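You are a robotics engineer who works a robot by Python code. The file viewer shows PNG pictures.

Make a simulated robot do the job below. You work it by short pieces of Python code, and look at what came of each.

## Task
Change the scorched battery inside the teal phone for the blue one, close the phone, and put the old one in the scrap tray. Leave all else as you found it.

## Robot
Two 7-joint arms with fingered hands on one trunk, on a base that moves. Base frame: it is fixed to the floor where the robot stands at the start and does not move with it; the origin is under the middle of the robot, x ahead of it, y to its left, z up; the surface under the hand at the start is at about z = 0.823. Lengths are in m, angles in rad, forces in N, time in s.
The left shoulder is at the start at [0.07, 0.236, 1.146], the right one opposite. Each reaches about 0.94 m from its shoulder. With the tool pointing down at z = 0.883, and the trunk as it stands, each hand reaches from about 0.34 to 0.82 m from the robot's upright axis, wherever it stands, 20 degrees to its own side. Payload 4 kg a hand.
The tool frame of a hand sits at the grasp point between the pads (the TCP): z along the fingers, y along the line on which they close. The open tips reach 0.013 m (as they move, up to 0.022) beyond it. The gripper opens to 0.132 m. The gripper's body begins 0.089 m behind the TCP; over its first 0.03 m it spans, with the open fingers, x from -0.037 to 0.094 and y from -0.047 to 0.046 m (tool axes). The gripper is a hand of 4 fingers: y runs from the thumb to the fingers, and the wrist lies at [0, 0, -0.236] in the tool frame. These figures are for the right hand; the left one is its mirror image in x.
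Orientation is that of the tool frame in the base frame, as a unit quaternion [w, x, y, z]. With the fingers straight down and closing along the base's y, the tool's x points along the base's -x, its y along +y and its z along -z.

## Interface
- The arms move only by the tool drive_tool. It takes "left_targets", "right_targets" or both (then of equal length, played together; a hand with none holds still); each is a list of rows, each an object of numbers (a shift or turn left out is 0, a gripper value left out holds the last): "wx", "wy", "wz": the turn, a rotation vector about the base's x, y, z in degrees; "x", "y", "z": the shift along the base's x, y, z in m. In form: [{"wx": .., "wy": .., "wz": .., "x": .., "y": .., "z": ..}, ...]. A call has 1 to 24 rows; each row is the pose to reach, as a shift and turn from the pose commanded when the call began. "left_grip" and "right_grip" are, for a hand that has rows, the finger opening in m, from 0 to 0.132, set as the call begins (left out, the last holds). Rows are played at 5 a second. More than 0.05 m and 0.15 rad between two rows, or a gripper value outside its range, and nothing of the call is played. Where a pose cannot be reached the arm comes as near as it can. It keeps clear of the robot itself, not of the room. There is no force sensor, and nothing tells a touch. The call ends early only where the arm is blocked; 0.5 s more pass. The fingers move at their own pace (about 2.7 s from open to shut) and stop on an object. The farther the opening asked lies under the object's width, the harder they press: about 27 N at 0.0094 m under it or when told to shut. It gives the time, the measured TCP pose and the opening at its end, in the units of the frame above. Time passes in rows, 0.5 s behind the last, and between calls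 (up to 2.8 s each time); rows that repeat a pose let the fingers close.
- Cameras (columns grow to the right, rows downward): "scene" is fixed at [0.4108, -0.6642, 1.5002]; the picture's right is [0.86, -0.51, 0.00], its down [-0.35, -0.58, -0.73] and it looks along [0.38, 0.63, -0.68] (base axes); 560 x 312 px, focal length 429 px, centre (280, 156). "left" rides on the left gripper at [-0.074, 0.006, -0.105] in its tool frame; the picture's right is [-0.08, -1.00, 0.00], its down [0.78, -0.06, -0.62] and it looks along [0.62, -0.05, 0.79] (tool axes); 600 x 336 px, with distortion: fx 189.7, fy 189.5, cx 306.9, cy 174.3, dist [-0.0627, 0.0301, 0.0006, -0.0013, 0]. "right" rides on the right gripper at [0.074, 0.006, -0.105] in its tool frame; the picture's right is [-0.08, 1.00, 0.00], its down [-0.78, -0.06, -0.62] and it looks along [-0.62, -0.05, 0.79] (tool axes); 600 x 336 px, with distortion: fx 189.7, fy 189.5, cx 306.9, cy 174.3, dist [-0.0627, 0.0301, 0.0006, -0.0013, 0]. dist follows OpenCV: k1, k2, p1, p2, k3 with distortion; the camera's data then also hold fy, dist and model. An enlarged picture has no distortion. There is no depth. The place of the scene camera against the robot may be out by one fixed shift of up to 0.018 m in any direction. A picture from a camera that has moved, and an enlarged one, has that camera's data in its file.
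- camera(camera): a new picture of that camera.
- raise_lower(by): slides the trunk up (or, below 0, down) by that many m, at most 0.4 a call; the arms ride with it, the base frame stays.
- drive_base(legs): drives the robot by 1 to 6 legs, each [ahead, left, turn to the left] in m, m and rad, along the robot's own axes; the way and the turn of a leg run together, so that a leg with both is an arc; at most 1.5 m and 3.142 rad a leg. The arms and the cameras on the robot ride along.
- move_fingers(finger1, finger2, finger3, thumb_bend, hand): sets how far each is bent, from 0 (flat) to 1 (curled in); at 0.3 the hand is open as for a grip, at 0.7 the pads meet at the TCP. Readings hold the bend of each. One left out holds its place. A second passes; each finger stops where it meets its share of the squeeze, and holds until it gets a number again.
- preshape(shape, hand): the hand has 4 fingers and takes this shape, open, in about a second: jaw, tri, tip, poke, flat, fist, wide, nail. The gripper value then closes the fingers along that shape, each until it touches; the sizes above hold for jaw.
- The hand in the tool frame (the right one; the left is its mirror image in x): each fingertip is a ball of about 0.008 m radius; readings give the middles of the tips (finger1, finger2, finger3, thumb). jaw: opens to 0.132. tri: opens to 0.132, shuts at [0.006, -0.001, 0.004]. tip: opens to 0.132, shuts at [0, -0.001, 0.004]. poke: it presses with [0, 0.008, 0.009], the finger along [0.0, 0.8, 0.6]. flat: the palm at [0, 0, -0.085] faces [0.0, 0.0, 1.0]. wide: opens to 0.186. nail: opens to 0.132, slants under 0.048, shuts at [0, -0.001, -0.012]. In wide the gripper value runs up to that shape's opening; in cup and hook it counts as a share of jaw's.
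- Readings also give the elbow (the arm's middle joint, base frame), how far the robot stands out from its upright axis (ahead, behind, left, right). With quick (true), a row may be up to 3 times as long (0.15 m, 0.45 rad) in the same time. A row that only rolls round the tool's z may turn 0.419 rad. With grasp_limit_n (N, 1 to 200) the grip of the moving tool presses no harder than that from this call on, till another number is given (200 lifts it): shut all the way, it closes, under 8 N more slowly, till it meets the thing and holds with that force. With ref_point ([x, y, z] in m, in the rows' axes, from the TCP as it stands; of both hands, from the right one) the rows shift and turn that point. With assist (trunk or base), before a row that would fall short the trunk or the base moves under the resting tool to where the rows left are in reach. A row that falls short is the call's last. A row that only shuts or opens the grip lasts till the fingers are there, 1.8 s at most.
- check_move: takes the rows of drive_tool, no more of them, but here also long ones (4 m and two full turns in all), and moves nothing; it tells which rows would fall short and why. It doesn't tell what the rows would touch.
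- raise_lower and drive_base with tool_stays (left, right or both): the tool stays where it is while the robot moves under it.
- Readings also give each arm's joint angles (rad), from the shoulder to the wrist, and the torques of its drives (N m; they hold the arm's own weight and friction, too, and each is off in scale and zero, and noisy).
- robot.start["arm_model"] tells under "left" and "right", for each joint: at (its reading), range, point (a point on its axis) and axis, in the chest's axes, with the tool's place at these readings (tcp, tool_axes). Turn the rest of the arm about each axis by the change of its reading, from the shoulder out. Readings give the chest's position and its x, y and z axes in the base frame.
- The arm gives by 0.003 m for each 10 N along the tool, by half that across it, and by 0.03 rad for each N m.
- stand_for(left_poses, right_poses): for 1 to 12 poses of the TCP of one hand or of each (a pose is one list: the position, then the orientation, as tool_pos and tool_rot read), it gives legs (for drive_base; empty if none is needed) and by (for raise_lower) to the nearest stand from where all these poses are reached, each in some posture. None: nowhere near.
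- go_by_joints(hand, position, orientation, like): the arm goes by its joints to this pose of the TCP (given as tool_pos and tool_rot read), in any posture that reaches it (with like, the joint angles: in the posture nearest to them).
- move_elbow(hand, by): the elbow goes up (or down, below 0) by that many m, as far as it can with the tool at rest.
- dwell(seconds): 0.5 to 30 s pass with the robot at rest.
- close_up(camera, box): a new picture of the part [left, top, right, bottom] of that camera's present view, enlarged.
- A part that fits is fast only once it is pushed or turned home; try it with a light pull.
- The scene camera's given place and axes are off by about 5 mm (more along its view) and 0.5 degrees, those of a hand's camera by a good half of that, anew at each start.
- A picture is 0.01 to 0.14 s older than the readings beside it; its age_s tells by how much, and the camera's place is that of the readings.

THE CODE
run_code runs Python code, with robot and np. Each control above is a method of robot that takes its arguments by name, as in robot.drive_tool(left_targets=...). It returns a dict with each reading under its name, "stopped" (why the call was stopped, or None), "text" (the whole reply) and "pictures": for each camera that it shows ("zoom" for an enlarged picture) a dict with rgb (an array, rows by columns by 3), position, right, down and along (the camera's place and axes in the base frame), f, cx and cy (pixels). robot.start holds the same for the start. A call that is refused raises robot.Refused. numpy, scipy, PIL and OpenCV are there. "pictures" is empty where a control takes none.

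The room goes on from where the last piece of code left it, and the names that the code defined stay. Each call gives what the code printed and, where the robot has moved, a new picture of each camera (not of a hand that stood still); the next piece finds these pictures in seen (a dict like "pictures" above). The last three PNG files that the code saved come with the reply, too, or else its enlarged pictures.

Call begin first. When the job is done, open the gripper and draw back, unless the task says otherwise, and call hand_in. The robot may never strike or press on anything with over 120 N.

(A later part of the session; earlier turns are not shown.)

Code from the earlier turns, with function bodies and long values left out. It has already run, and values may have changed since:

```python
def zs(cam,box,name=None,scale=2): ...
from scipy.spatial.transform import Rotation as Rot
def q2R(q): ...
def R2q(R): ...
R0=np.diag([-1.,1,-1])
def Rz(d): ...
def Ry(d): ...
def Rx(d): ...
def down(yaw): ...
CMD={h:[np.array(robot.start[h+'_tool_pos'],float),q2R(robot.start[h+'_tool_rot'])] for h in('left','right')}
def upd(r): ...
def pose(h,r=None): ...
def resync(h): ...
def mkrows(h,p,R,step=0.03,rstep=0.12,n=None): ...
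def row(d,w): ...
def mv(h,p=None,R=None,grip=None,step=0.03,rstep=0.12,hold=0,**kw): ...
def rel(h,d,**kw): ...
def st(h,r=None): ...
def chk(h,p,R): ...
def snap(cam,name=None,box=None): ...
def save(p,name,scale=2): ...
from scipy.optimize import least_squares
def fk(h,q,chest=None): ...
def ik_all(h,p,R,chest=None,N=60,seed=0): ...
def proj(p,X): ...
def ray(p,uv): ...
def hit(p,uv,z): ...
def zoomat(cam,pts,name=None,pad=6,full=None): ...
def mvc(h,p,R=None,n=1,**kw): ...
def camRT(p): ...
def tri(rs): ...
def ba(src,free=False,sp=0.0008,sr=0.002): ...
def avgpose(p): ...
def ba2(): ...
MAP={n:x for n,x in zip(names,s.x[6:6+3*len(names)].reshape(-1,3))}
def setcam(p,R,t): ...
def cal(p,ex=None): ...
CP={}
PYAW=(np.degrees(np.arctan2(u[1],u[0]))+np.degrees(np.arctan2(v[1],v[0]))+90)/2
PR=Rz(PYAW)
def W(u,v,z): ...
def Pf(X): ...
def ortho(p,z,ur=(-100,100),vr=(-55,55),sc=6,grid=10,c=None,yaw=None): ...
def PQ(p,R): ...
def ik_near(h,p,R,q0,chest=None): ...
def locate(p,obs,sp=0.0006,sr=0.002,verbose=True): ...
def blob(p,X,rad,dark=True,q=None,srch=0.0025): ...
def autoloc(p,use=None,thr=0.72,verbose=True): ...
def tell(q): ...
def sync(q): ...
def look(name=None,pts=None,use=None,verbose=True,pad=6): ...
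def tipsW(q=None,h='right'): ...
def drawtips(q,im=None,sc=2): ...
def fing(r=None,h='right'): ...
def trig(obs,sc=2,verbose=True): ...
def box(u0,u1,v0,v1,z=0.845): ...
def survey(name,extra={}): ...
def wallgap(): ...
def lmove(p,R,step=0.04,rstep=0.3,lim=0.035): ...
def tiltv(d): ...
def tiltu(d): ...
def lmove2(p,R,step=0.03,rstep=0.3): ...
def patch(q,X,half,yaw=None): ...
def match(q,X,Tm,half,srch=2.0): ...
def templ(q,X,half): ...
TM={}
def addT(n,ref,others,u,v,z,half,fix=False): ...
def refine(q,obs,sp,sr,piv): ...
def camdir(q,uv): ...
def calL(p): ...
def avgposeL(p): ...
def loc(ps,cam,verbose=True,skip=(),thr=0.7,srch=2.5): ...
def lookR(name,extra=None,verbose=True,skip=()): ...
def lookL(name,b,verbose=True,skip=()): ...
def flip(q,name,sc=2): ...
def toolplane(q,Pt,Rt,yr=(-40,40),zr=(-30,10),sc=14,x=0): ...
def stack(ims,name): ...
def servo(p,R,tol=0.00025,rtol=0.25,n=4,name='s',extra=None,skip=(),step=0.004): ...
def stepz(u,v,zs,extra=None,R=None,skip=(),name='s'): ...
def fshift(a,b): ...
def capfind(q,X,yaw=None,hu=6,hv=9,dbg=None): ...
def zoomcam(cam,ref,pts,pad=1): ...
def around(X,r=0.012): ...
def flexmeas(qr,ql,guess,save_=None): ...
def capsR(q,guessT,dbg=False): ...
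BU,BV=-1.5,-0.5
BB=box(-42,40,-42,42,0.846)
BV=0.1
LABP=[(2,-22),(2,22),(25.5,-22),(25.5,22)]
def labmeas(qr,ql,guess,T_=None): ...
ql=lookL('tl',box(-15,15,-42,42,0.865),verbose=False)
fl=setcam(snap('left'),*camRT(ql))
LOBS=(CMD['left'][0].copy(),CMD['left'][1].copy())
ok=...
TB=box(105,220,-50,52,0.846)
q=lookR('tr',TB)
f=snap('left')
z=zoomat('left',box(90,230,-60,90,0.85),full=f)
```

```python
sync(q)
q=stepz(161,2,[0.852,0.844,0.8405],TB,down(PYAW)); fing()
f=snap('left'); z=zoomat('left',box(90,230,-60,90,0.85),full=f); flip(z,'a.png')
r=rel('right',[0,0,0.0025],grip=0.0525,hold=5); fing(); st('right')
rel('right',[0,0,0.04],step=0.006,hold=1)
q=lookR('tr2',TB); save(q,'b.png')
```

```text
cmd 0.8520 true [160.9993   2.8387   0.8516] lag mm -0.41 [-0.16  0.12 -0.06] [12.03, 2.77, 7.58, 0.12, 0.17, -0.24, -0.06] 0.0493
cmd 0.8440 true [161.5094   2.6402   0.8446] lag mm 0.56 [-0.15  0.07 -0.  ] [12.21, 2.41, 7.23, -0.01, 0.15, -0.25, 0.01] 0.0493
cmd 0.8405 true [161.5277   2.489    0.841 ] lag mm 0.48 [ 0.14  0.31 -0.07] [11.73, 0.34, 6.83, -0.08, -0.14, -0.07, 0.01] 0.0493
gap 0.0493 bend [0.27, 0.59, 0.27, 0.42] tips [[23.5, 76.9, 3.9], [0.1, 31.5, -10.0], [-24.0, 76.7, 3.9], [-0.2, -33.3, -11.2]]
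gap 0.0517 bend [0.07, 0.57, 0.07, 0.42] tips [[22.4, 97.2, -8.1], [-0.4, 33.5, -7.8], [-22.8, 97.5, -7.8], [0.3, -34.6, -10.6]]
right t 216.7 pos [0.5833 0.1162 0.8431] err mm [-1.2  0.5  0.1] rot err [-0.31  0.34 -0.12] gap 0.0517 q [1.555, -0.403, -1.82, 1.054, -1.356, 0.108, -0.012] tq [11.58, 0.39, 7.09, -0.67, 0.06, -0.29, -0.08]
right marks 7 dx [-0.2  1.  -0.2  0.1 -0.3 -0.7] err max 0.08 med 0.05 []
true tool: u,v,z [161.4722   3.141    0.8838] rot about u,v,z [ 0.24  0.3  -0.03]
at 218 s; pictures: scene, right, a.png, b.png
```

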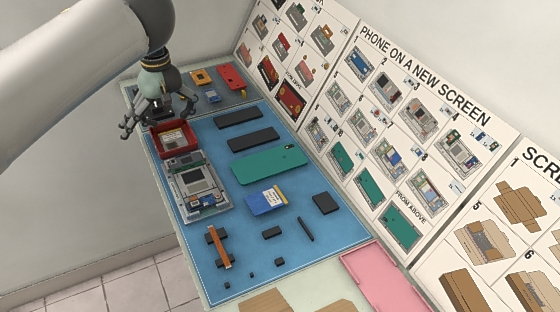

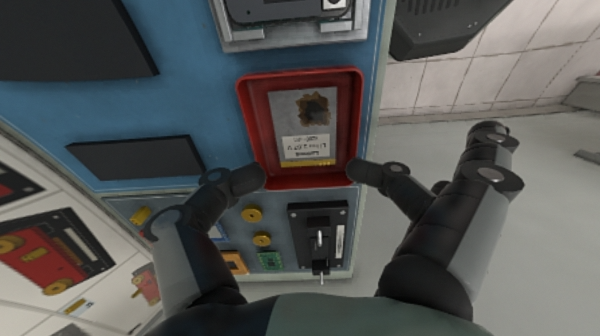

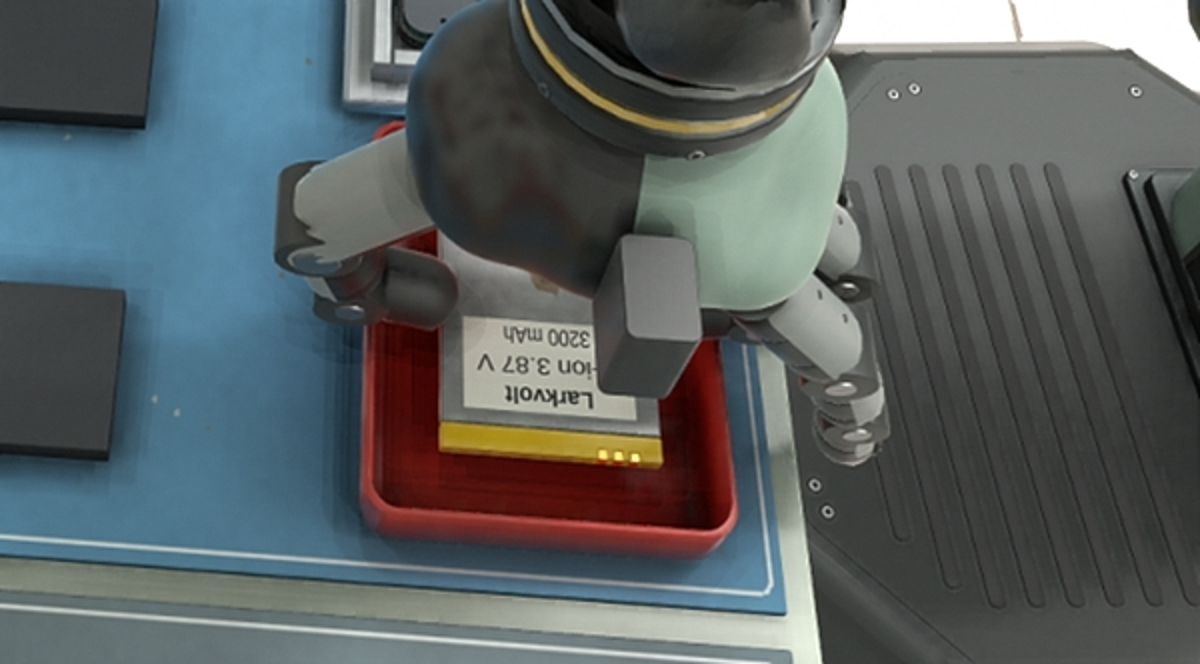

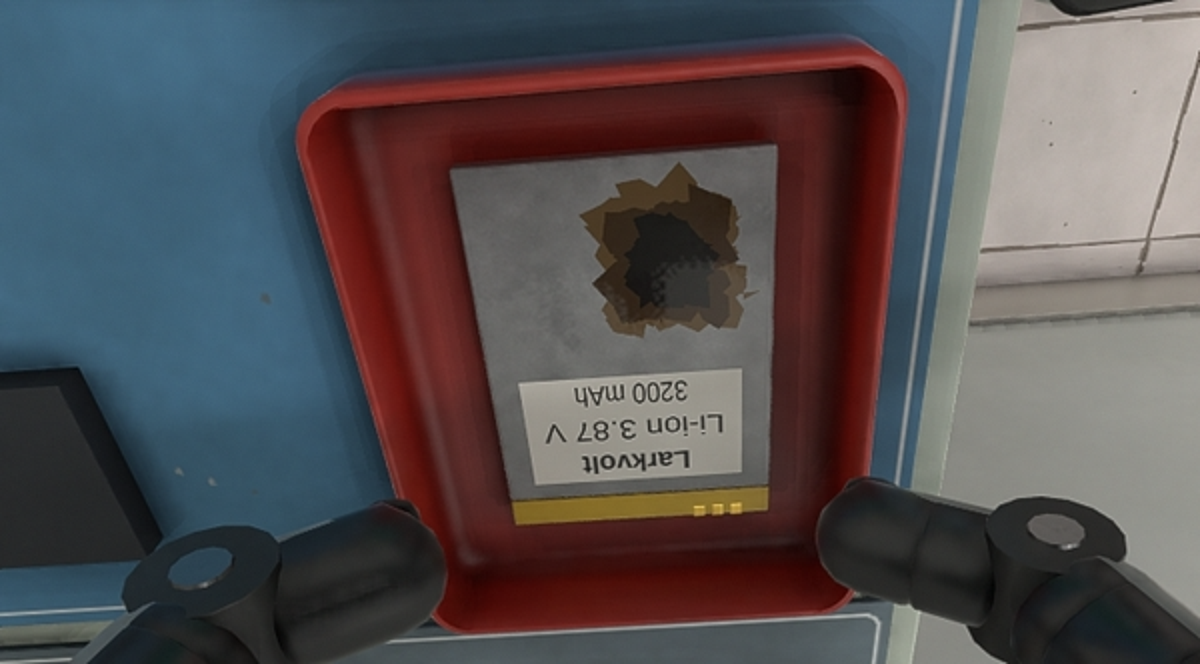

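```python
sync(q); mv('right',W(10,0,0.90),down(PYAW),step=0.02,hold=2)
r=upd(robot.preshape(shape='jaw',hand='right'))
q=lookR('e1',box(-45,45,-38,38)); ortho(q,0.8441,ur=(-50,50),vr=(-40,40),sc=10,grid=5).save('a.png')
sync(q); mv('right',[0.655,-0.165,0.90],down(PYAW),step=0.02,hold=2)
NBAT=np.array([[a,b,0.835] for a in(0.63,0.725) for b in(-0.203,-0.127)])
q=lookR('nb1',NBAT); ortho(q,0.8356,ur=(-50,50),vr=(-40,40),sc=10,grid=5,c=(0.677,-0.165),yaw=0).save('b.png')
sync(q); mv('right',[0.665,-0.165,0.89],down(-3),step=0.02,hold=2,grip=0.10)
q=lookR('nb2',NBAT); ortho(q,0.8356,ur=(-50,50),vr=(-40,40),sc=10,grid=5,c=(0.677,-0.165),yaw=0).save('c.png')
```

```text
right marks 20 dx [-0.1  0.3 -0.6  1.6 -0.5  0.4] err max 0.09 med 0.03 []
true tool: u,v,z [8.5289 0.2479 0.8992] rot about u,v,z [0.06 0.02 0.01]
right marks 12 dx [-0.1 -0.4 -1.2  1.6  0.4 -1.6] err max 0.18 med 0.05 []
true tool: u,v,z [-111.763   -92.1759    0.9003] rot about u,v,z [ 0.15 -0.11 -0.02]
right marks 5 dx [-0.5  0.3 -0.5 -0.4  0.1  1.6] err max 0.08 med 0.02 []
true tool: u,v,z [-111.8054 -102.5299    0.8892] rot about u,v,z [ -0.21   0.06 -88.19]
at 227 s; pictures: scene, right, a.png, b.png, c.png
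```

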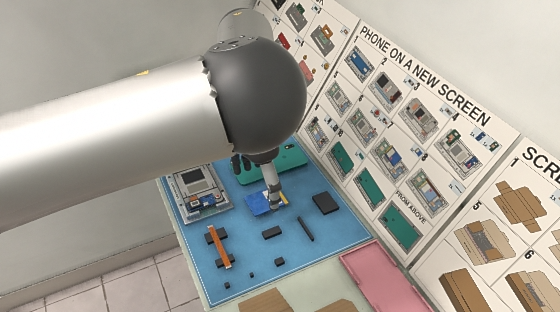

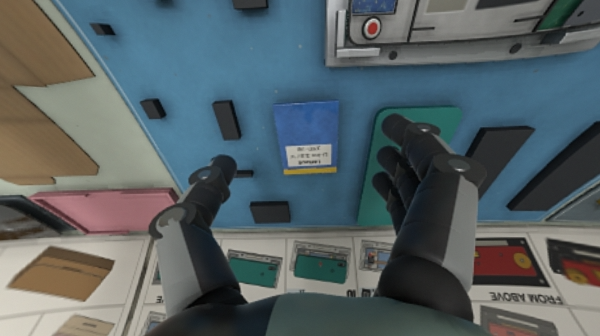

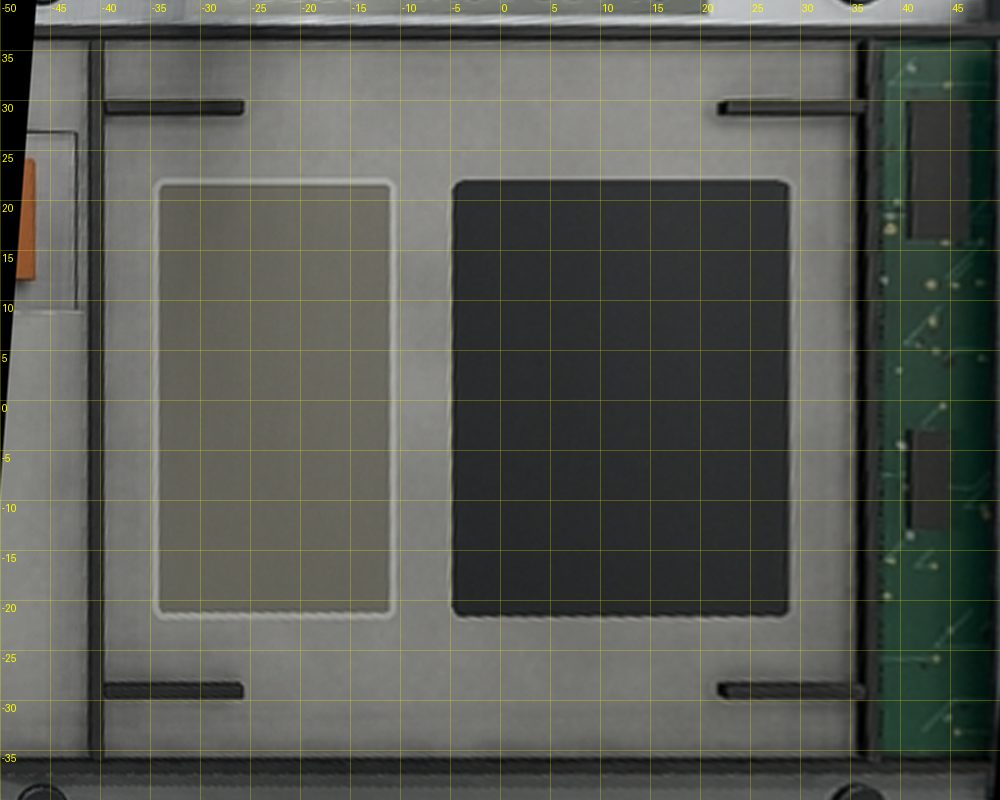

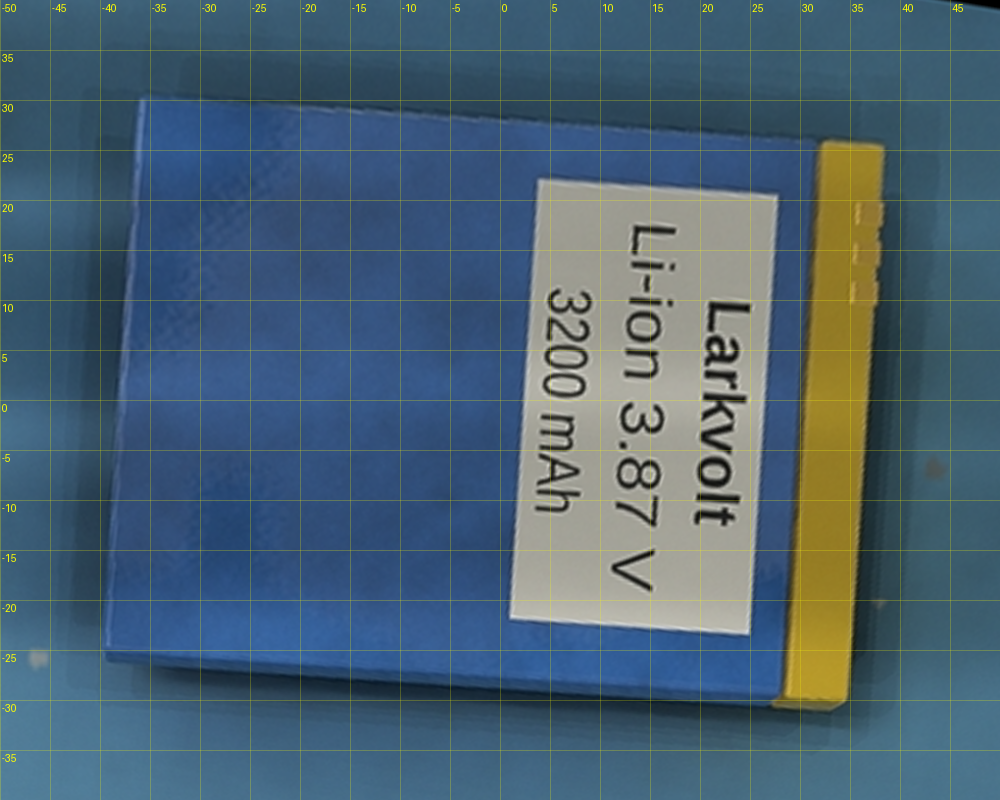

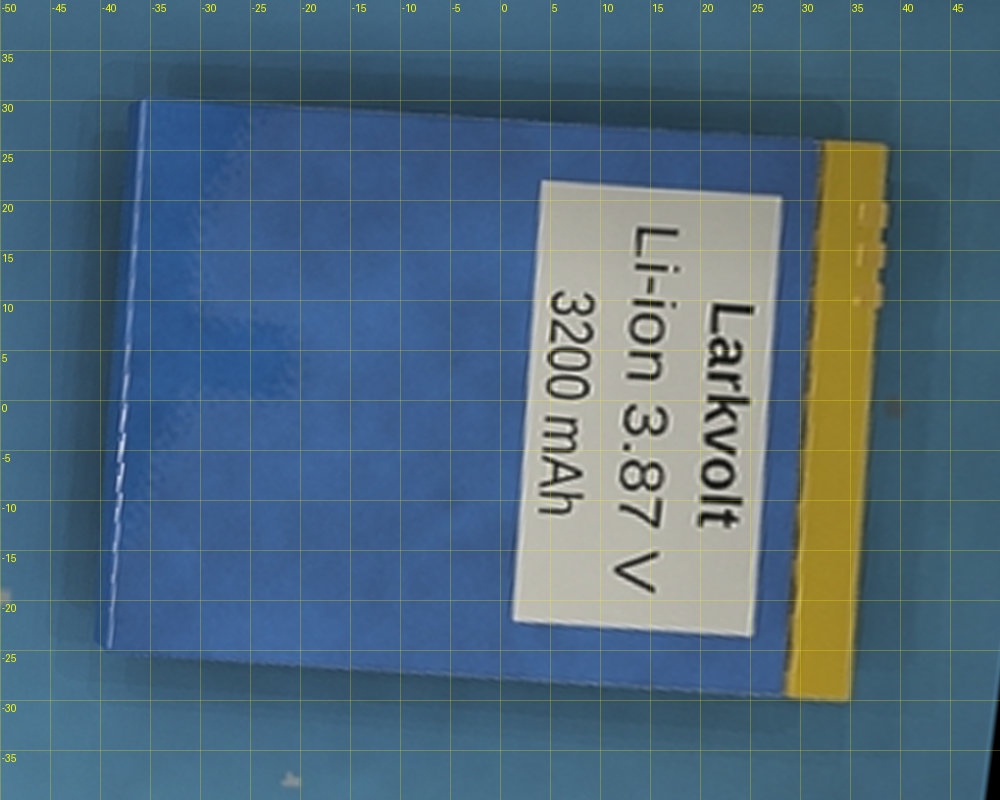

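```python
ok=lmove2(np.array([0.65,0.15,1.12]),down(PYAW))
if ok: ok=lmove2(W(135,-10,1.02),down(PYAW))
if ok: ok=lmove2(*LOBS)
NC=np.array([0.6764,-0.165,0]); NYAW=-3.7
for i,(a,b) in enumerate([(3.3,-22),(3.3,22),(27,-22),(27,22)]):
    X=Pf(NC+Rz(NYAW)@[a*1e-3,b*1e-3,0]); addT('nl%d'%i,'nb2',['nb1'],X[0],X[1],0.836,2.0)
X=Pf(MAP['k5']); addT('k5','nb2',['nb1'],X[0],X[1],0.8227,2.0)
X=Pf(MAP['k4']); addT('k4','nb2*'[:3],['nb1'],X[0],X[1],0.8227,2.0) if patch(CP['nb2'],MAP['k4'],2.0) is not None else None
```

```text
[0.663 0.205 1.174] elbow [0.3794, 0.3058, 1.4903] wall gap 0.071 0.475 [2.62, 0.518, -2.466, 1.634, -1.319, 0.836, -0.853]
[0.659 0.187 1.156] elbow [0.3813, 0.313, 1.4847] wall gap 0.064 0.479 [2.592, 0.534, -2.416, 1.696, -1.292, 0.794, -0.763]
[0.654 0.168 1.14 ] elbow [0.391, 0.3176, 1.4746] wall gap 0.058 0.48 [2.559, 0.541, -2.37, 1.751, -1.262, 0.754, -0.677]
[0.649 0.148 1.123] elbow [0.3971, 0.3127, 1.4719] wall gap 0.063 0.478 [2.52, 0.541, -2.328, 1.796, -1.234, 0.716, -0.595]
[0.637 0.137 1.102] elbow [0.4005, 0.3199, 1.461] wall gap 0.055 0.482 [2.494, 0.56, -2.295, 1.873, -1.208, 0.665, -0.511]
[0.628 0.124 1.082] elbow [0.4088, 0.3189, 1.4546] wall gap 0.056 0.481 [2.466, 0.562, -2.283, 1.936, -1.164, 0.62, -0.431]
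[0.615 0.112 1.062] elbow [0.4174, 0.3259, 1.4418] wall gap 0.048 0.487 [2.4, 0.585, -2.215, 1.991, -1.182, 0.553, -0.37]
[0.605 0.101 1.042] elbow [0.4284, 0.3249, 1.4314] wall gap 0.048 0.486 [2.353, 0.585, -2.187, 2.037, -1.166, 0.501, -0.307]
[0.591 0.086 1.021] elbow [0.4341, 0.3141, 1.4305] wall gap 0.058 0.476 [2.349, 0.552, -2.22, 2.089, -1.087, 0.464, -0.227]
[0.591 0.085 0.996] elbow [0.4415, 0.3243, 1.4122] wall gap 0.047 0.489 [2.276, 0.59, -2.211, 2.1, -1.07, 0.4, -0.236]
[0.59  0.084 0.973] elbow [0.4467, 0.3355, 1.3902] wall gap 0.036 0.499 [2.21, 0.623, -2.21, 2.108, -1.04, 0.335, -0.246]
[0.588 0.082 0.948] elbow [0.4543, 0.3314, 1.3969] wall gap 0.039 0.493 [2.231, 0.595, -2.334, 2.115, -0.895, 0.309, -0.239]
[0.589 0.082 0.922] elbow [0.4548, 0.3223, 1.3938] wall gap 0.048 0.485 [2.224, 0.56, -2.445, 2.11, -0.754, 0.274, -0.241]
[0.586 0.078 0.897] elbow [0.4651, 0.3294, 1.3768] wall gap 0.040 0.491 [2.155, 0.583, -2.447, 2.098, -0.724, 0.223, -0.272]
nl0 [-132.5647 -117.6243    0.8362] [1.0]
nl1 [ -88.6373 -116.6157    0.8361] [0.99]
nl2 [-132.0519 -141.2914    0.8361] [0.99]
nl3 [ -88.1255 -140.245     0.8362] [0.99]
k5 [-136.9353  -69.9717    0.8228] [0.99]
at 245 s; pictures: scene, left
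```

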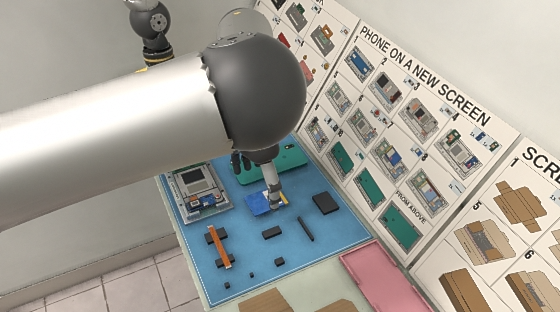

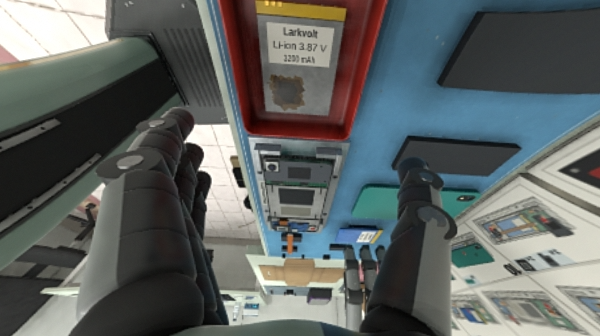

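```python
NC=np.array([0.6763,-0.1651,0])
q=lookR('s',NBAT); sync(q)
mv('right',NC+[0,0,0.86],down(NYAW),grip=0.066,step=0.008,hold=4); fing()
q=lookR('s',NBAT); sync(q)
mv('right',NC+[0,0,0.8424],down(NYAW),step=0.004,hold=2)
q=servo(NC+[0,0,0.8424],down(NYAW),tol=0.0005,n=3,extra=NBAT)
print(tipsW(q)-NC); drawtips(q).save('a.png')
ql=lookL('tl',np.array([[a,b,0.84] for a in(0.63,0.725) for b in(-0.2,-0.11)])); flip(ql,'b.png')
```

```text
right marks 10 dx [ 0.4  1.  -0.5  1.5  0.3 -1.3] err max 0.10 med 0.02 []
true tool: u,v,z [-111.3335 -102.8702    0.8893] rot about u,v,z [ -0.1    0.05 -88.07]
gap 0.0662 bend [0.5, 0.5, 0.5, 0.5] tips [[23.4, 41.4, 5.4], [-0.1, 42.5, 4.9], [-23.7, 40.6, 5.6], [-0.6, -43.4, 4.4]]
right marks 6 dx [-0.5 -0.4 -0.6  1.   0.2 -1.1] err max 0.04 med 0.02 []
true tool: u,v,z [-111.1184 -114.3212    0.8607] rot about u,v,z [ -0.16   0.18 -88.57]
  servo err mm [-0.49  0.63  0.61] deg [0.   0.24 0.18]
  servo err mm [ 0.26 -0.1  -0.72] deg [-0.17 -0.2  -0.34]
  servo err mm [-0.34 -0.74  0.52] deg [-0.12 -0.22  0.18]
  servo err mm [ 0.24  0.62 -0.39] deg [ 0.21  0.25 -0.31]
[[-0.0211  0.0432  0.8365]
 [ 0.0024  0.0427  0.8369]
 [ 0.0259  0.0391  0.8361]
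 [-0.0031 -0.0431  0.8378]]
left marks 8 dx [-0.6 -1.2  1.1 -1.5 -2.4 -2.7] err max 0.07 med 0.03 []
at 251 s; pictures: scene, right, a.png, b.png
```

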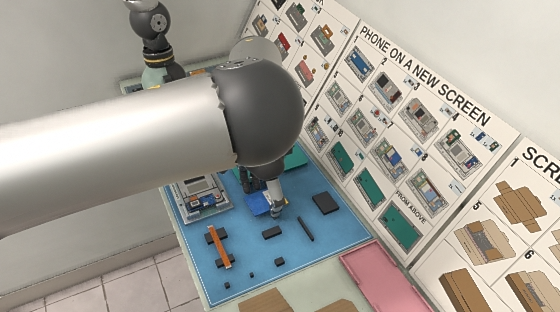

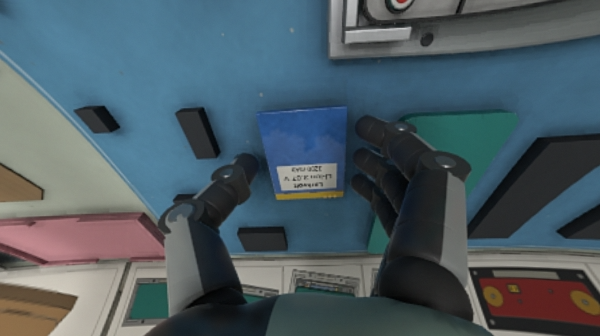

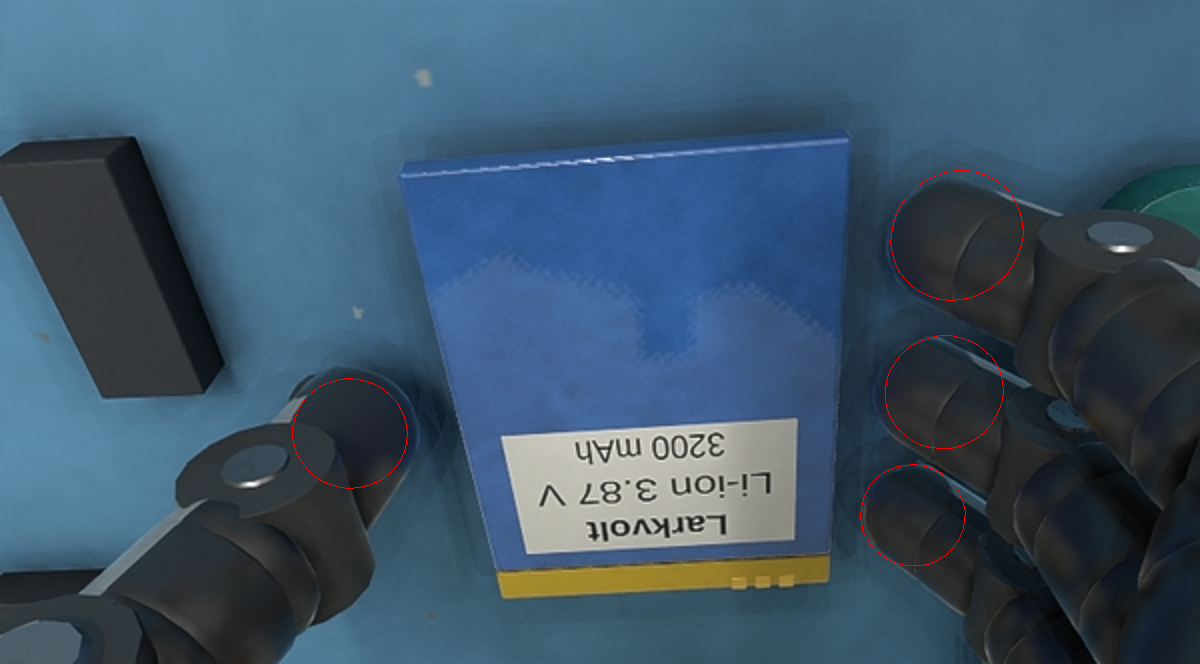

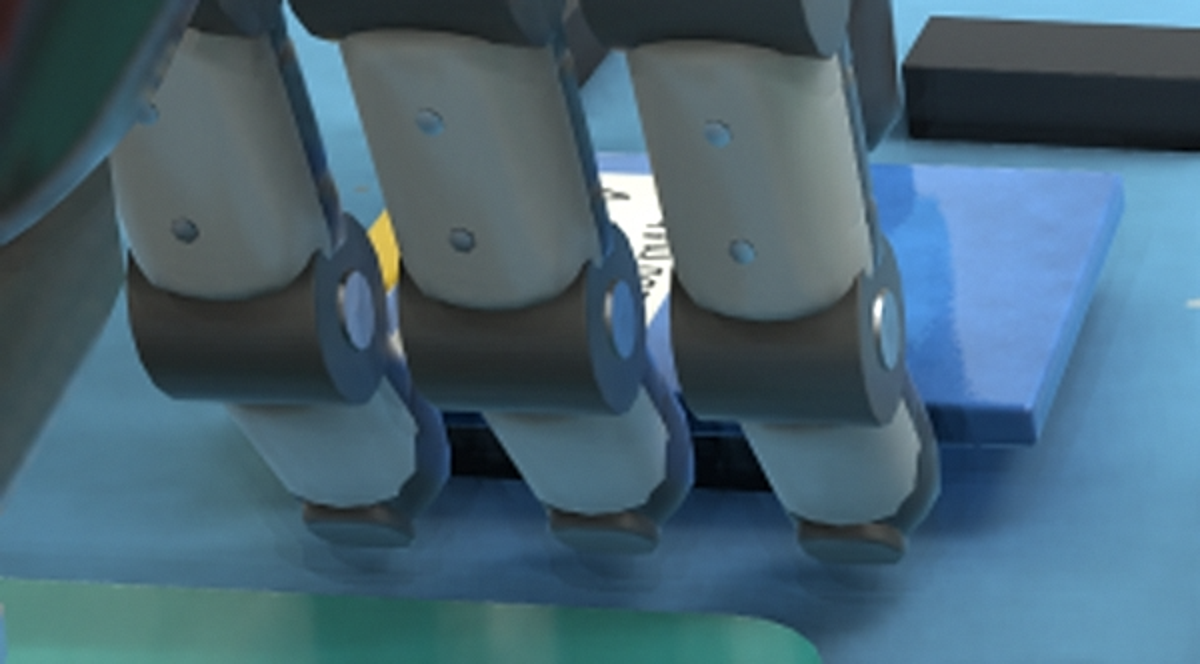

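```python
NLAB=[TM['nl%d'%i][0].copy() for i in range(4)]
# battery model: points in the battery's own frame (x to the yellow end, z up from its top)
BR0=Rz(NYAW); BP0=NC+[0,0,0.8361]
qref=CP['nb2']
BPTS=[(3.3,-22),(3.3,22),(27,-22),(27,22),(15,-14),(15,12),(7,0),(22,0),(31.2,-24),(31.2,24),(35.8,17)]
def patchF(q,X,half,Rf):
    global PR
    old=PR; PR=Rf
    try: return patch(q,X,half)
    finally: PR=old
def matchF(q,X,Tm,half,srch,Rf):
    global PR
    old=PR; PR=Rf
    try: return match(q,X,Tm,half,srch)
    finally: PR=old
def templF(q,X,half,Rf):
    global PR
    old=PR; PR=Rf
    try: return templ(q,X,half)
    finally: PR=old
BMOD=[(np.array([a,b,0])*1e-3,templF(qref,BP0+BR0@[a*1e-3,b*1e-3,0],2.2,BR0)) for a,b in BPTS[:8]]
def objfit(qs,P,R,model,half=2.2,srch=3.0,thr=0.7,verbose=True):
    for it in range(3):
        obs=[]
        for q in qs:
            for m,Tm in model:
                Y,c=matchF(q,P+R@m,Tm,half,srch if it==0 else 1.2,R)
                if Y is not None and c>thr: d=Y-q['position']; obs.append((m,q['position'],d/np.linalg.norm(d)))
        if len(obs)<3: print('objfit: too few',len(obs)); return P,R
        def res(x):
            R2=Rot.from_rotvec(x[3:]).as_matrix()@R
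            return np.r_[np.concatenate([np.cross(P+x[:3]+R2@m-o,d) for m,o,d in obs])/0.00005,x[:3]/0.003,x[3:]/0.05]
        s=least_squares(res,np.zeros(6),x_scale=1e-3,loss='soft_l1',f_scale=2); P=P+s.x[:3]; R=Rot.from_rotvec(s.x[3:]).as_matrix()@R
    if verbose: print('  obj n',len(obs),'rms mm %.2f'%(np.sqrt(np.mean(s.fun[:-6]**2))*0.05),'u,v,z',np.round(Pf(P)*[1,1,1e3],2),'rot u,v,z',np.round(Rot.from_matrix(PR.T@R).as_rotvec(degrees=True),2))
    return P,R
def labzoom(cam,q,P,R): return zoomcam(cam,q,np.array([P+R@[a,b,0] for a in(-0.002,0.033) for b in(-0.028,0.028)]))
P,R=objfit([labzoom('right',q,BP0,BR0)],BP0,BR0,BMOD)
for i in range(4): TM.pop('nl%d'%i)
r=mv('right',grip=0.045,hold=8,grasp_limit_n=8); fing()
q=lookR('s',NBAT); P,R=objfit([labzoom('right',q,P,R)],P,R,BMOD)
Pt,Rt=q['true']; BIN=(Rt.T@(P-Pt),Rt.T@R); print(BIN[0]*1e3)
rel('right',[0,0,0.004],step=0.002,hold=2); fing()
q=lookR('s',NBAT); Pt,Rt=q['true']; P,R=Pt+Rt@BIN[0],Rt@BIN[1]; P,R=objfit([labzoom('right',q,P,R)],P,R,BMOD); BIN=(Rt.T@(P-Pt),Rt.T@R); print(BIN[0]*1e3)
save(q,'a.png')
```

```text
obj n 8 rms mm 0.01 u,v,z [-110.79 -114.01  835.89] rot u,v,z [  0.12   0.03 -88.68]
gap 0.0511 bend [0.55, 0.55, 0.55, 0.54] tips [[23.7, 32.7, 5.2], [0.1, 32.8, 4.7], [-22.7, 32.4, 4.6], [0.2, -36.1, 2.7]]
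right marks 2 dx [-0.5 -0.2 -0.  -0.  -0.   0.2] err max 0.00 med 0.00 []
true tool: u,v,z [-110.1697 -113.0404    0.8424] rot about u,v,z [ -0.12   0.51 -89.01]
  obj n 8 rms mm 0.01 u,v,z [-111.66 -114.06  835.79] rot u,v,z [  0.34  -0.17 -88.85]
[-1.0218 -1.4578  6.6662]
gap 0.0432 bend [0.58, 0.57, 0.57, 0.56] tips [[23.0, 28.9, 5.7], [0.1, 28.6, 5.6], [-23.1, 28.3, 5.0], [-0.3, -32.0, 2.8]]
right marks 2 dx [-1.1  0.  -0.7  0.1 -0.4  1. ] err max 0.01 med 0.01 []
true tool: u,v,z [-110.2566 -113.3211    0.8459] rot about u,v,z [ -0.04   0.39 -89.  ]
objfit: too few 1
[-1.0218 -1.4578  6.6662]
at 255 s; pictures: scene, right, a.png
```

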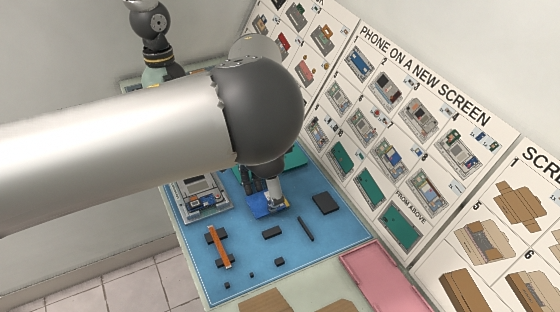

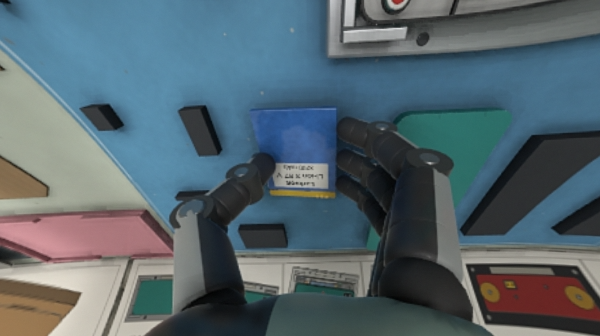

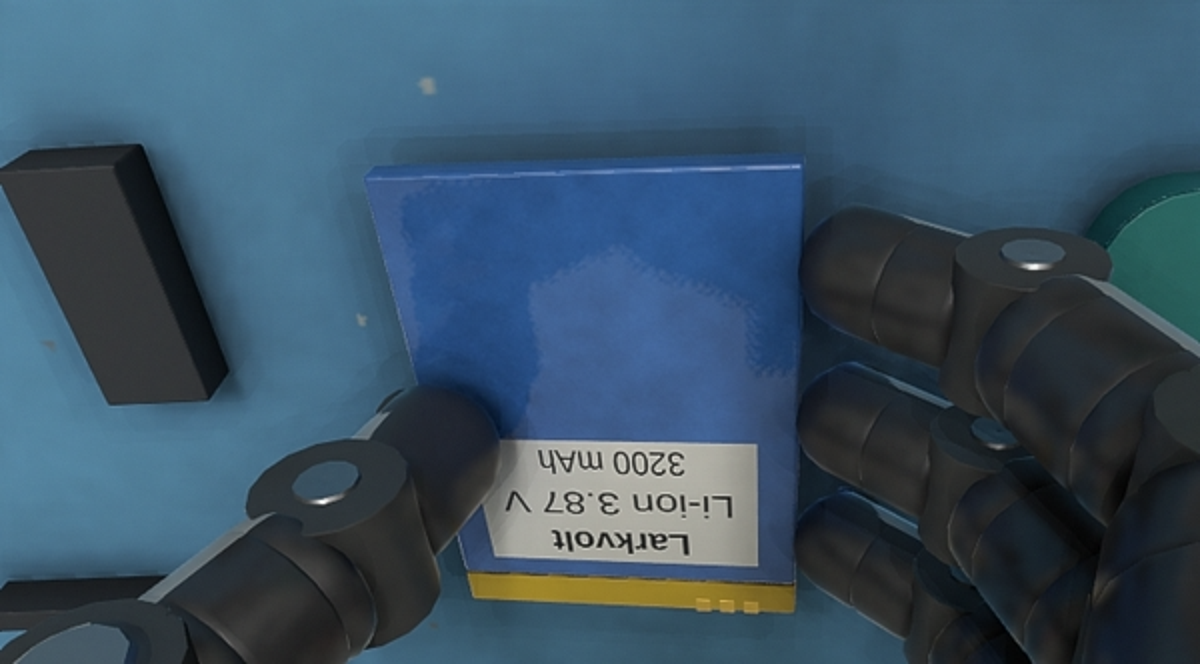

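```python
ql=lookL('tl',np.array([[a,b,0.84] for a in(0.63,0.725) for b in(-0.2,-0.11)])); flip(ql,'a.png')
rel('right',[0,0,-0.003],step=0.0015,hold=1); fing()
mv('right',grip=0.074,hold=6); fing()
q=lookR('s',NBAT); P,R=objfit([labzoom('right',q,BP0+[0,-0.004,0],BR0)],BP0+[0,-0.004,0],BR0,BMOD,srch=5)
save(q,'b.png')
```

```text
left marks 8 dx [-0.5 -1.3  1.  -1.9 -1.8 -3.3] err max 0.09 med 0.04 []
gap 0.0436 bend [0.57, 0.57, 0.57, 0.57] tips [[23.9, 30.3, 4.5], [-0.1, 29.8, 5.4], [-22.9, 30.4, 4.9], [0.8, -32.0, 4.4]]
gap 0.0732 bend [0.48, 0.48, 0.48, 0.48] tips [[23.2, 43.9, 5.0], [0.5, 43.4, 5.6], [-23.2, 45.2, 4.4], [0.3, -46.5, 4.0]]
right marks 2 dx [-0.2  0.  -0.7  0.1 -0.4  0.5] err max 0.01 med 0.01 []
true tool: u,v,z [-110.9613 -112.4192    0.8425] rot about u,v,z [ -0.2    0.46 -89.04]
objfit: too few 0
at 258 s; pictures: scene, right, a.png, b.png
```

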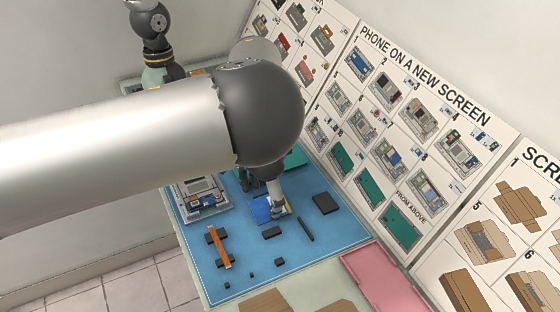

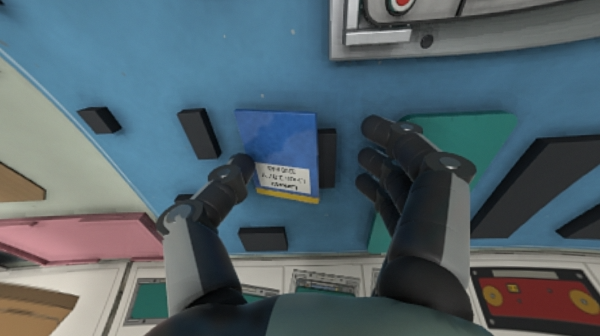

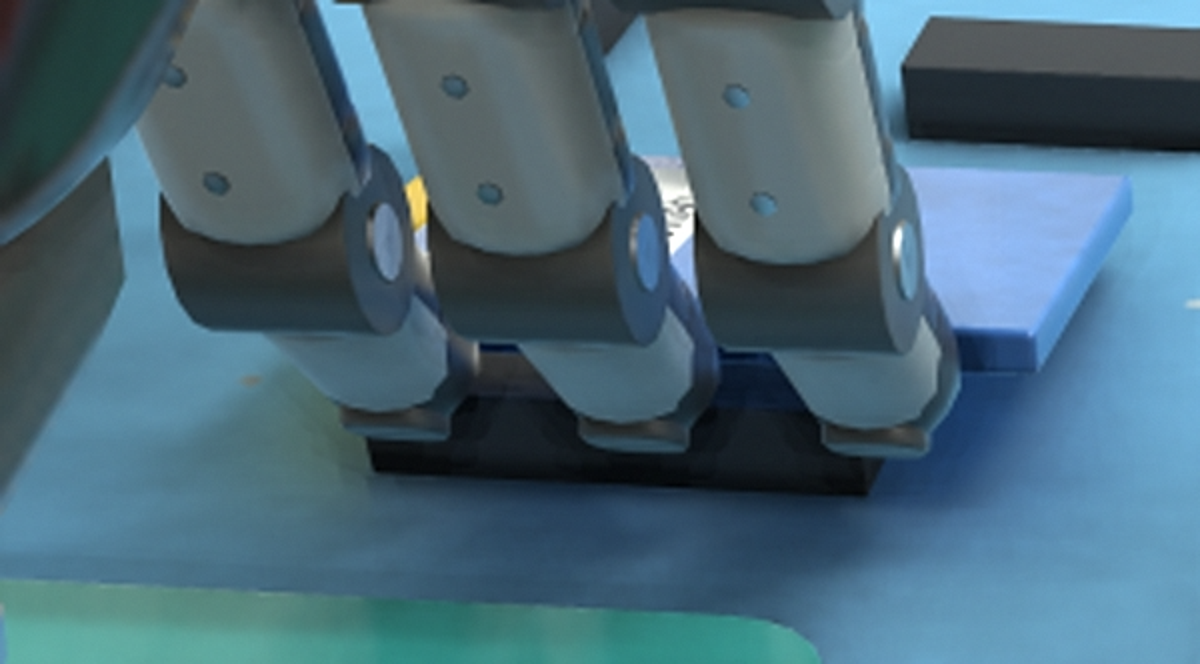

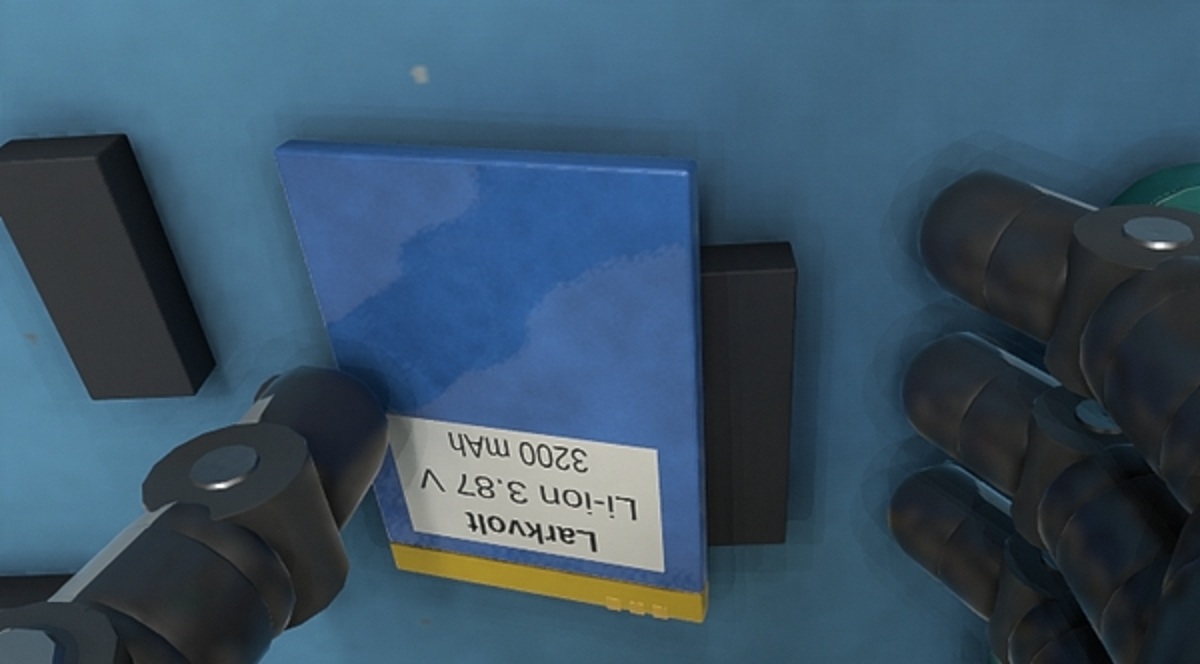

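```python
rel('right',[0,0,0.006],step=0.002); rel('right',[0,0,0.03],step=0.006,hold=2)
NBAT2=np.array([[a,b,0.832] for a in(0.63,0.725) for b in(-0.225,-0.135)])
q=lookR('nb3',NBAT2); save(q,'a.png')
ql=lookL('tl',np.array([[a,b,0.83] for a in(0.63,0.725) for b in(-0.23,-0.13)])); flip(ql,'b.png')
```

```text
right marks 2 dx [-1.   0.2 -1.   0.3 -0.1  0.5] err max 0.01 med 0.01 []
true tool: u,v,z [-110.7982 -113.0715    0.879 ] rot about u,v,z [ -0.11   0.44 -88.99]
left marks 8 dx [-0.6 -1.3  1.  -1.9 -2.  -3.2] err max 0.08 med 0.03 []
at 260 s; pictures: scene, right, a.png, b.png
```

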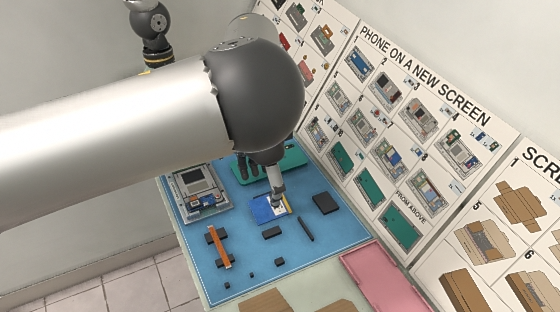

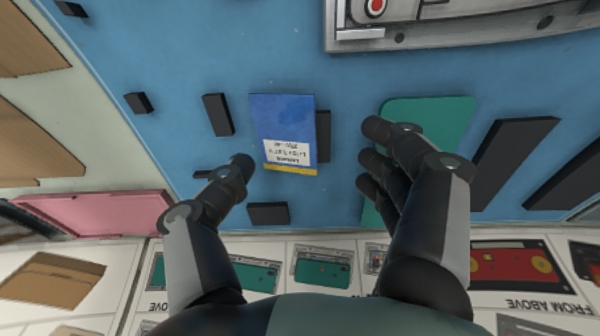

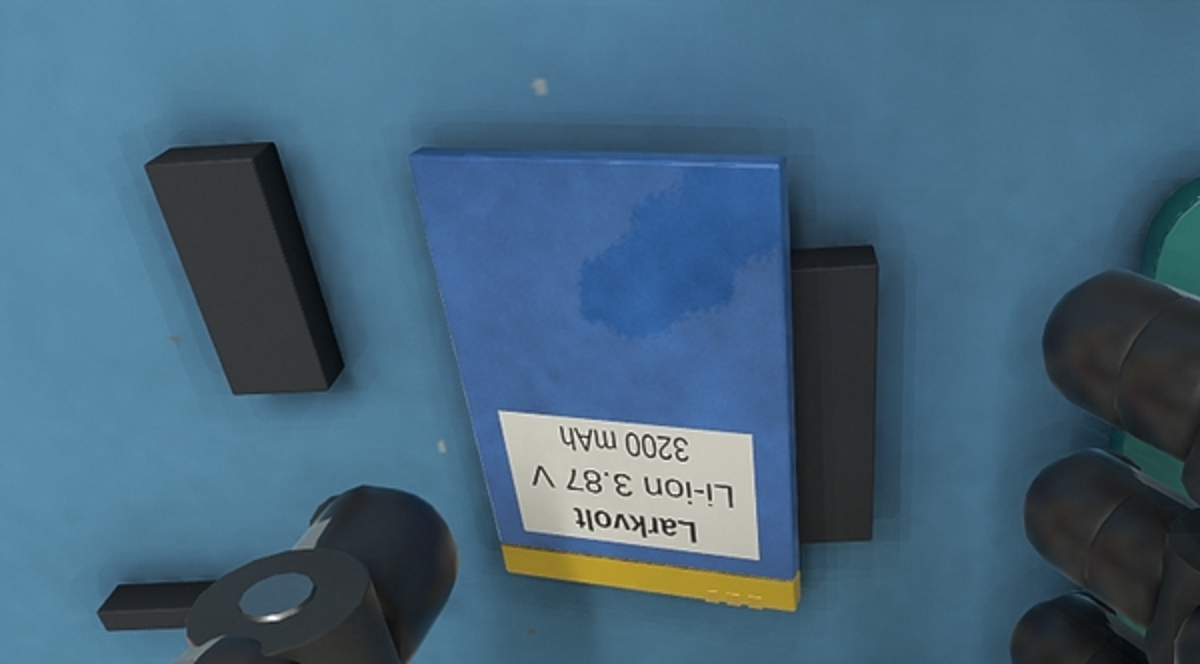

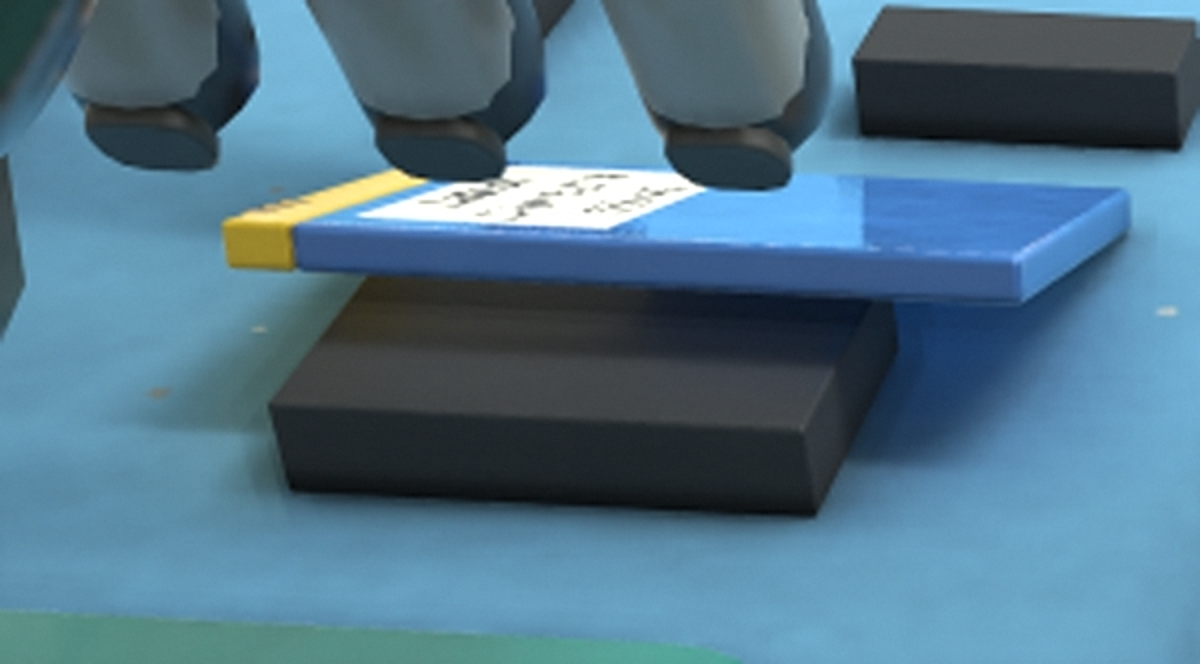

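```python
def pnp(obs,P,R):
    def res(x):
        R2=Rot.from_rotvec(x[3:]).as_matrix()@R
        return np.concatenate([proj(qq,P+x[:3]+R2@(np.array(m)*1e-3))[0]-np.array(uv)/2 for qq,m,uv in obs])
    s=least_squares(res,np.zeros(6),x_scale=1e-3); print('pnp px',np.round(s.fun,1)); return P+s.x[:3],Rot.from_rotvec(s.x[3:]).as_matrix()@R
obs=[(q,(3.3,-22,0),(498,411)),(q,(3.3,22,0),(752,435)),(q,(27,22,0),(760,560)),(q,(27,-22,0),(525,530)),(q,(-37.3,-27.8,0),(411,156)),(q,(-37.3,27.8,0),(780,166)),
     (ql,(-37.3,27.8,0),(1018,259)),(ql,(-37.3,-27.8,0),(1126,189)),(ql,(37.5,28,-0.3),(223,222))]
P,R=pnp(obs,BP0+[0,-0.02,0],Rx(14)@BR0)
print(P,Rot.from_matrix(R).as_euler('ZYX',degrees=True))
P,R=objfit([labzoom('right',q,P,R)],P,R,BMOD); print(P,Rot.from_matrix(R).as_euler('ZYX',degrees=True))
print('low bottom corners',P+R@[0.0375,-0.028,-0.0044],P+R@[-0.0375,-0.028,-0.0044])
BP1,BR1=P,R
print('shield pad',hit(q,np.array([[146,165],[257,160],[328,390],[233,394]])/2,0.8315))
print('flex pad',hit(q,np.array([[98,612],[108,630],[185,630]])/2,0.8315))
print('own pad',hit(q,np.array([[877,264],[872,541]])/2,0.8315))
cf=CP['nb3*'][-1]; print('cover edge',hit(cf,[[379,115],[362,222],[475,105]],0.8325))
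```

```text
pnp px [  10.2   17.8  -21.2  -10.7  -55.1 -124.7  -38.3  -86.6   91.9  208.9   18.5  192.9    5.3  -87.2  -82.4   -8.4   36.3   39.8]
[ 0.6968 -0.1923  0.806 ] [-164.3073  -10.4432  161.6517]
objfit: too few 0
[ 0.6968 -0.1923  0.806 ] [-164.3073  -10.4432  161.6517]
low bottom corners [ 0.6681 -0.2294  0.8083] [ 0.7391 -0.2095  0.7947]
shield pad [[ 0.6305 -0.243   0.8315]
 [ 0.6321 -0.2272  0.8315]
 [ 0.6672 -0.2309  0.8315]
 [ 0.6657 -0.2464  0.8315]]
flex pad [[ 0.7048 -0.2914  0.8315]
 [ 0.7092 -0.2918  0.8315]
 [ 0.7112 -0.2772  0.8315]]
own pad [[ 0.6591 -0.1421  0.8315]
 [ 0.7089 -0.1462  0.8315]]
cover edge [[ 0.6653 -0.1029  0.8325]
 [ 0.8055 -0.1123  0.8325]
 [ 0.6669 -0.0254  0.8325]]
at 260 s; pictures: 890_zoom.png
```

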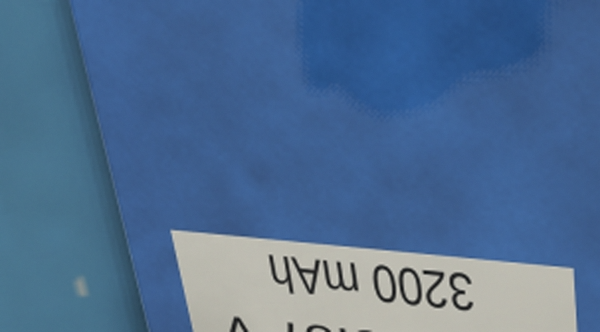

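```python
obs=[(qq,m,(1200-uv[0],664-uv[1]) if qq is ql else uv) for qq,m,uv in obs]
P,R=pnp(obs,BP0+[0,-0.02,0],Rx(14)@BR0)
print(P,Rot.from_matrix(R).as_euler('ZYX',degrees=True))
P,R=objfit([labzoom('right',q,P,R)],P,R,BMOD); print(P,Rot.from_matrix(R).as_euler('ZYX',degrees=True))
print('low bottom corners',P+R@[0.0375,-0.028,-0.0044],P+R@[-0.0375,-0.028,-0.0044])
BP1,BR1=P,R
Rg=R@R0; Pg=P+R@[0.003,0,-0.004]
for n,t in {'thumb nail back':(0,-37,-2),'thumb knuckle bottom':(0,-55,-8),'f1 curled bottom':(23,77,12),'f3 curled bottom':(-23,77,12),'f1 open':(23,103,-3),'finger nail':(0,32,-1)}.items(): print(n,Pg+Rg@(np.array(t)*1e-3))
c=chk('right',Pg,Rg)
```

```text
pnp px [ 0.7  0.5  0.3  0.6 -0.2  0.2  0.2  0.2 -1.6 -0.4 -0.2 -0.8 -0.2  0.1 -1.5 -0.5  1.9 -0.4]
[ 0.675  -0.1844  0.8345] [-4.9812 -0.1567 16.4035]
  obj n 8 rms mm 0.01 u,v,z [-130.44 -114.14  834.37] rot u,v,z [ 12.74 -12.52 -89.29]
[ 0.6749 -0.1847  0.8344] [-4.8983  0.1329 16.0923]
low bottom corners [ 0.71   -0.2135  0.8223] [ 0.6353 -0.2071  0.8225]
thumb nail back [ 0.6748 -0.2199  0.8222]
thumb knuckle bottom [ 0.6732 -0.2388  0.823 ]
f1 curled bottom [ 0.6616 -0.1049  0.8404]
f3 curled bottom [ 0.7075 -0.1088  0.8403]
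f1 open [ 0.6635 -0.0842  0.862 ]
finger nail [ 0.6806 -0.1535  0.8404]
every row is in reach
right fingertips at the last pose, as now bent (base frame): [[0.659, -0.137, 0.838], [0.682, -0.139, 0.838], [0.705, -0.14, 0.838], [0.674, -0.226, 0.814]]
at 260 s; pictures: scene, 892_zoom.png
```

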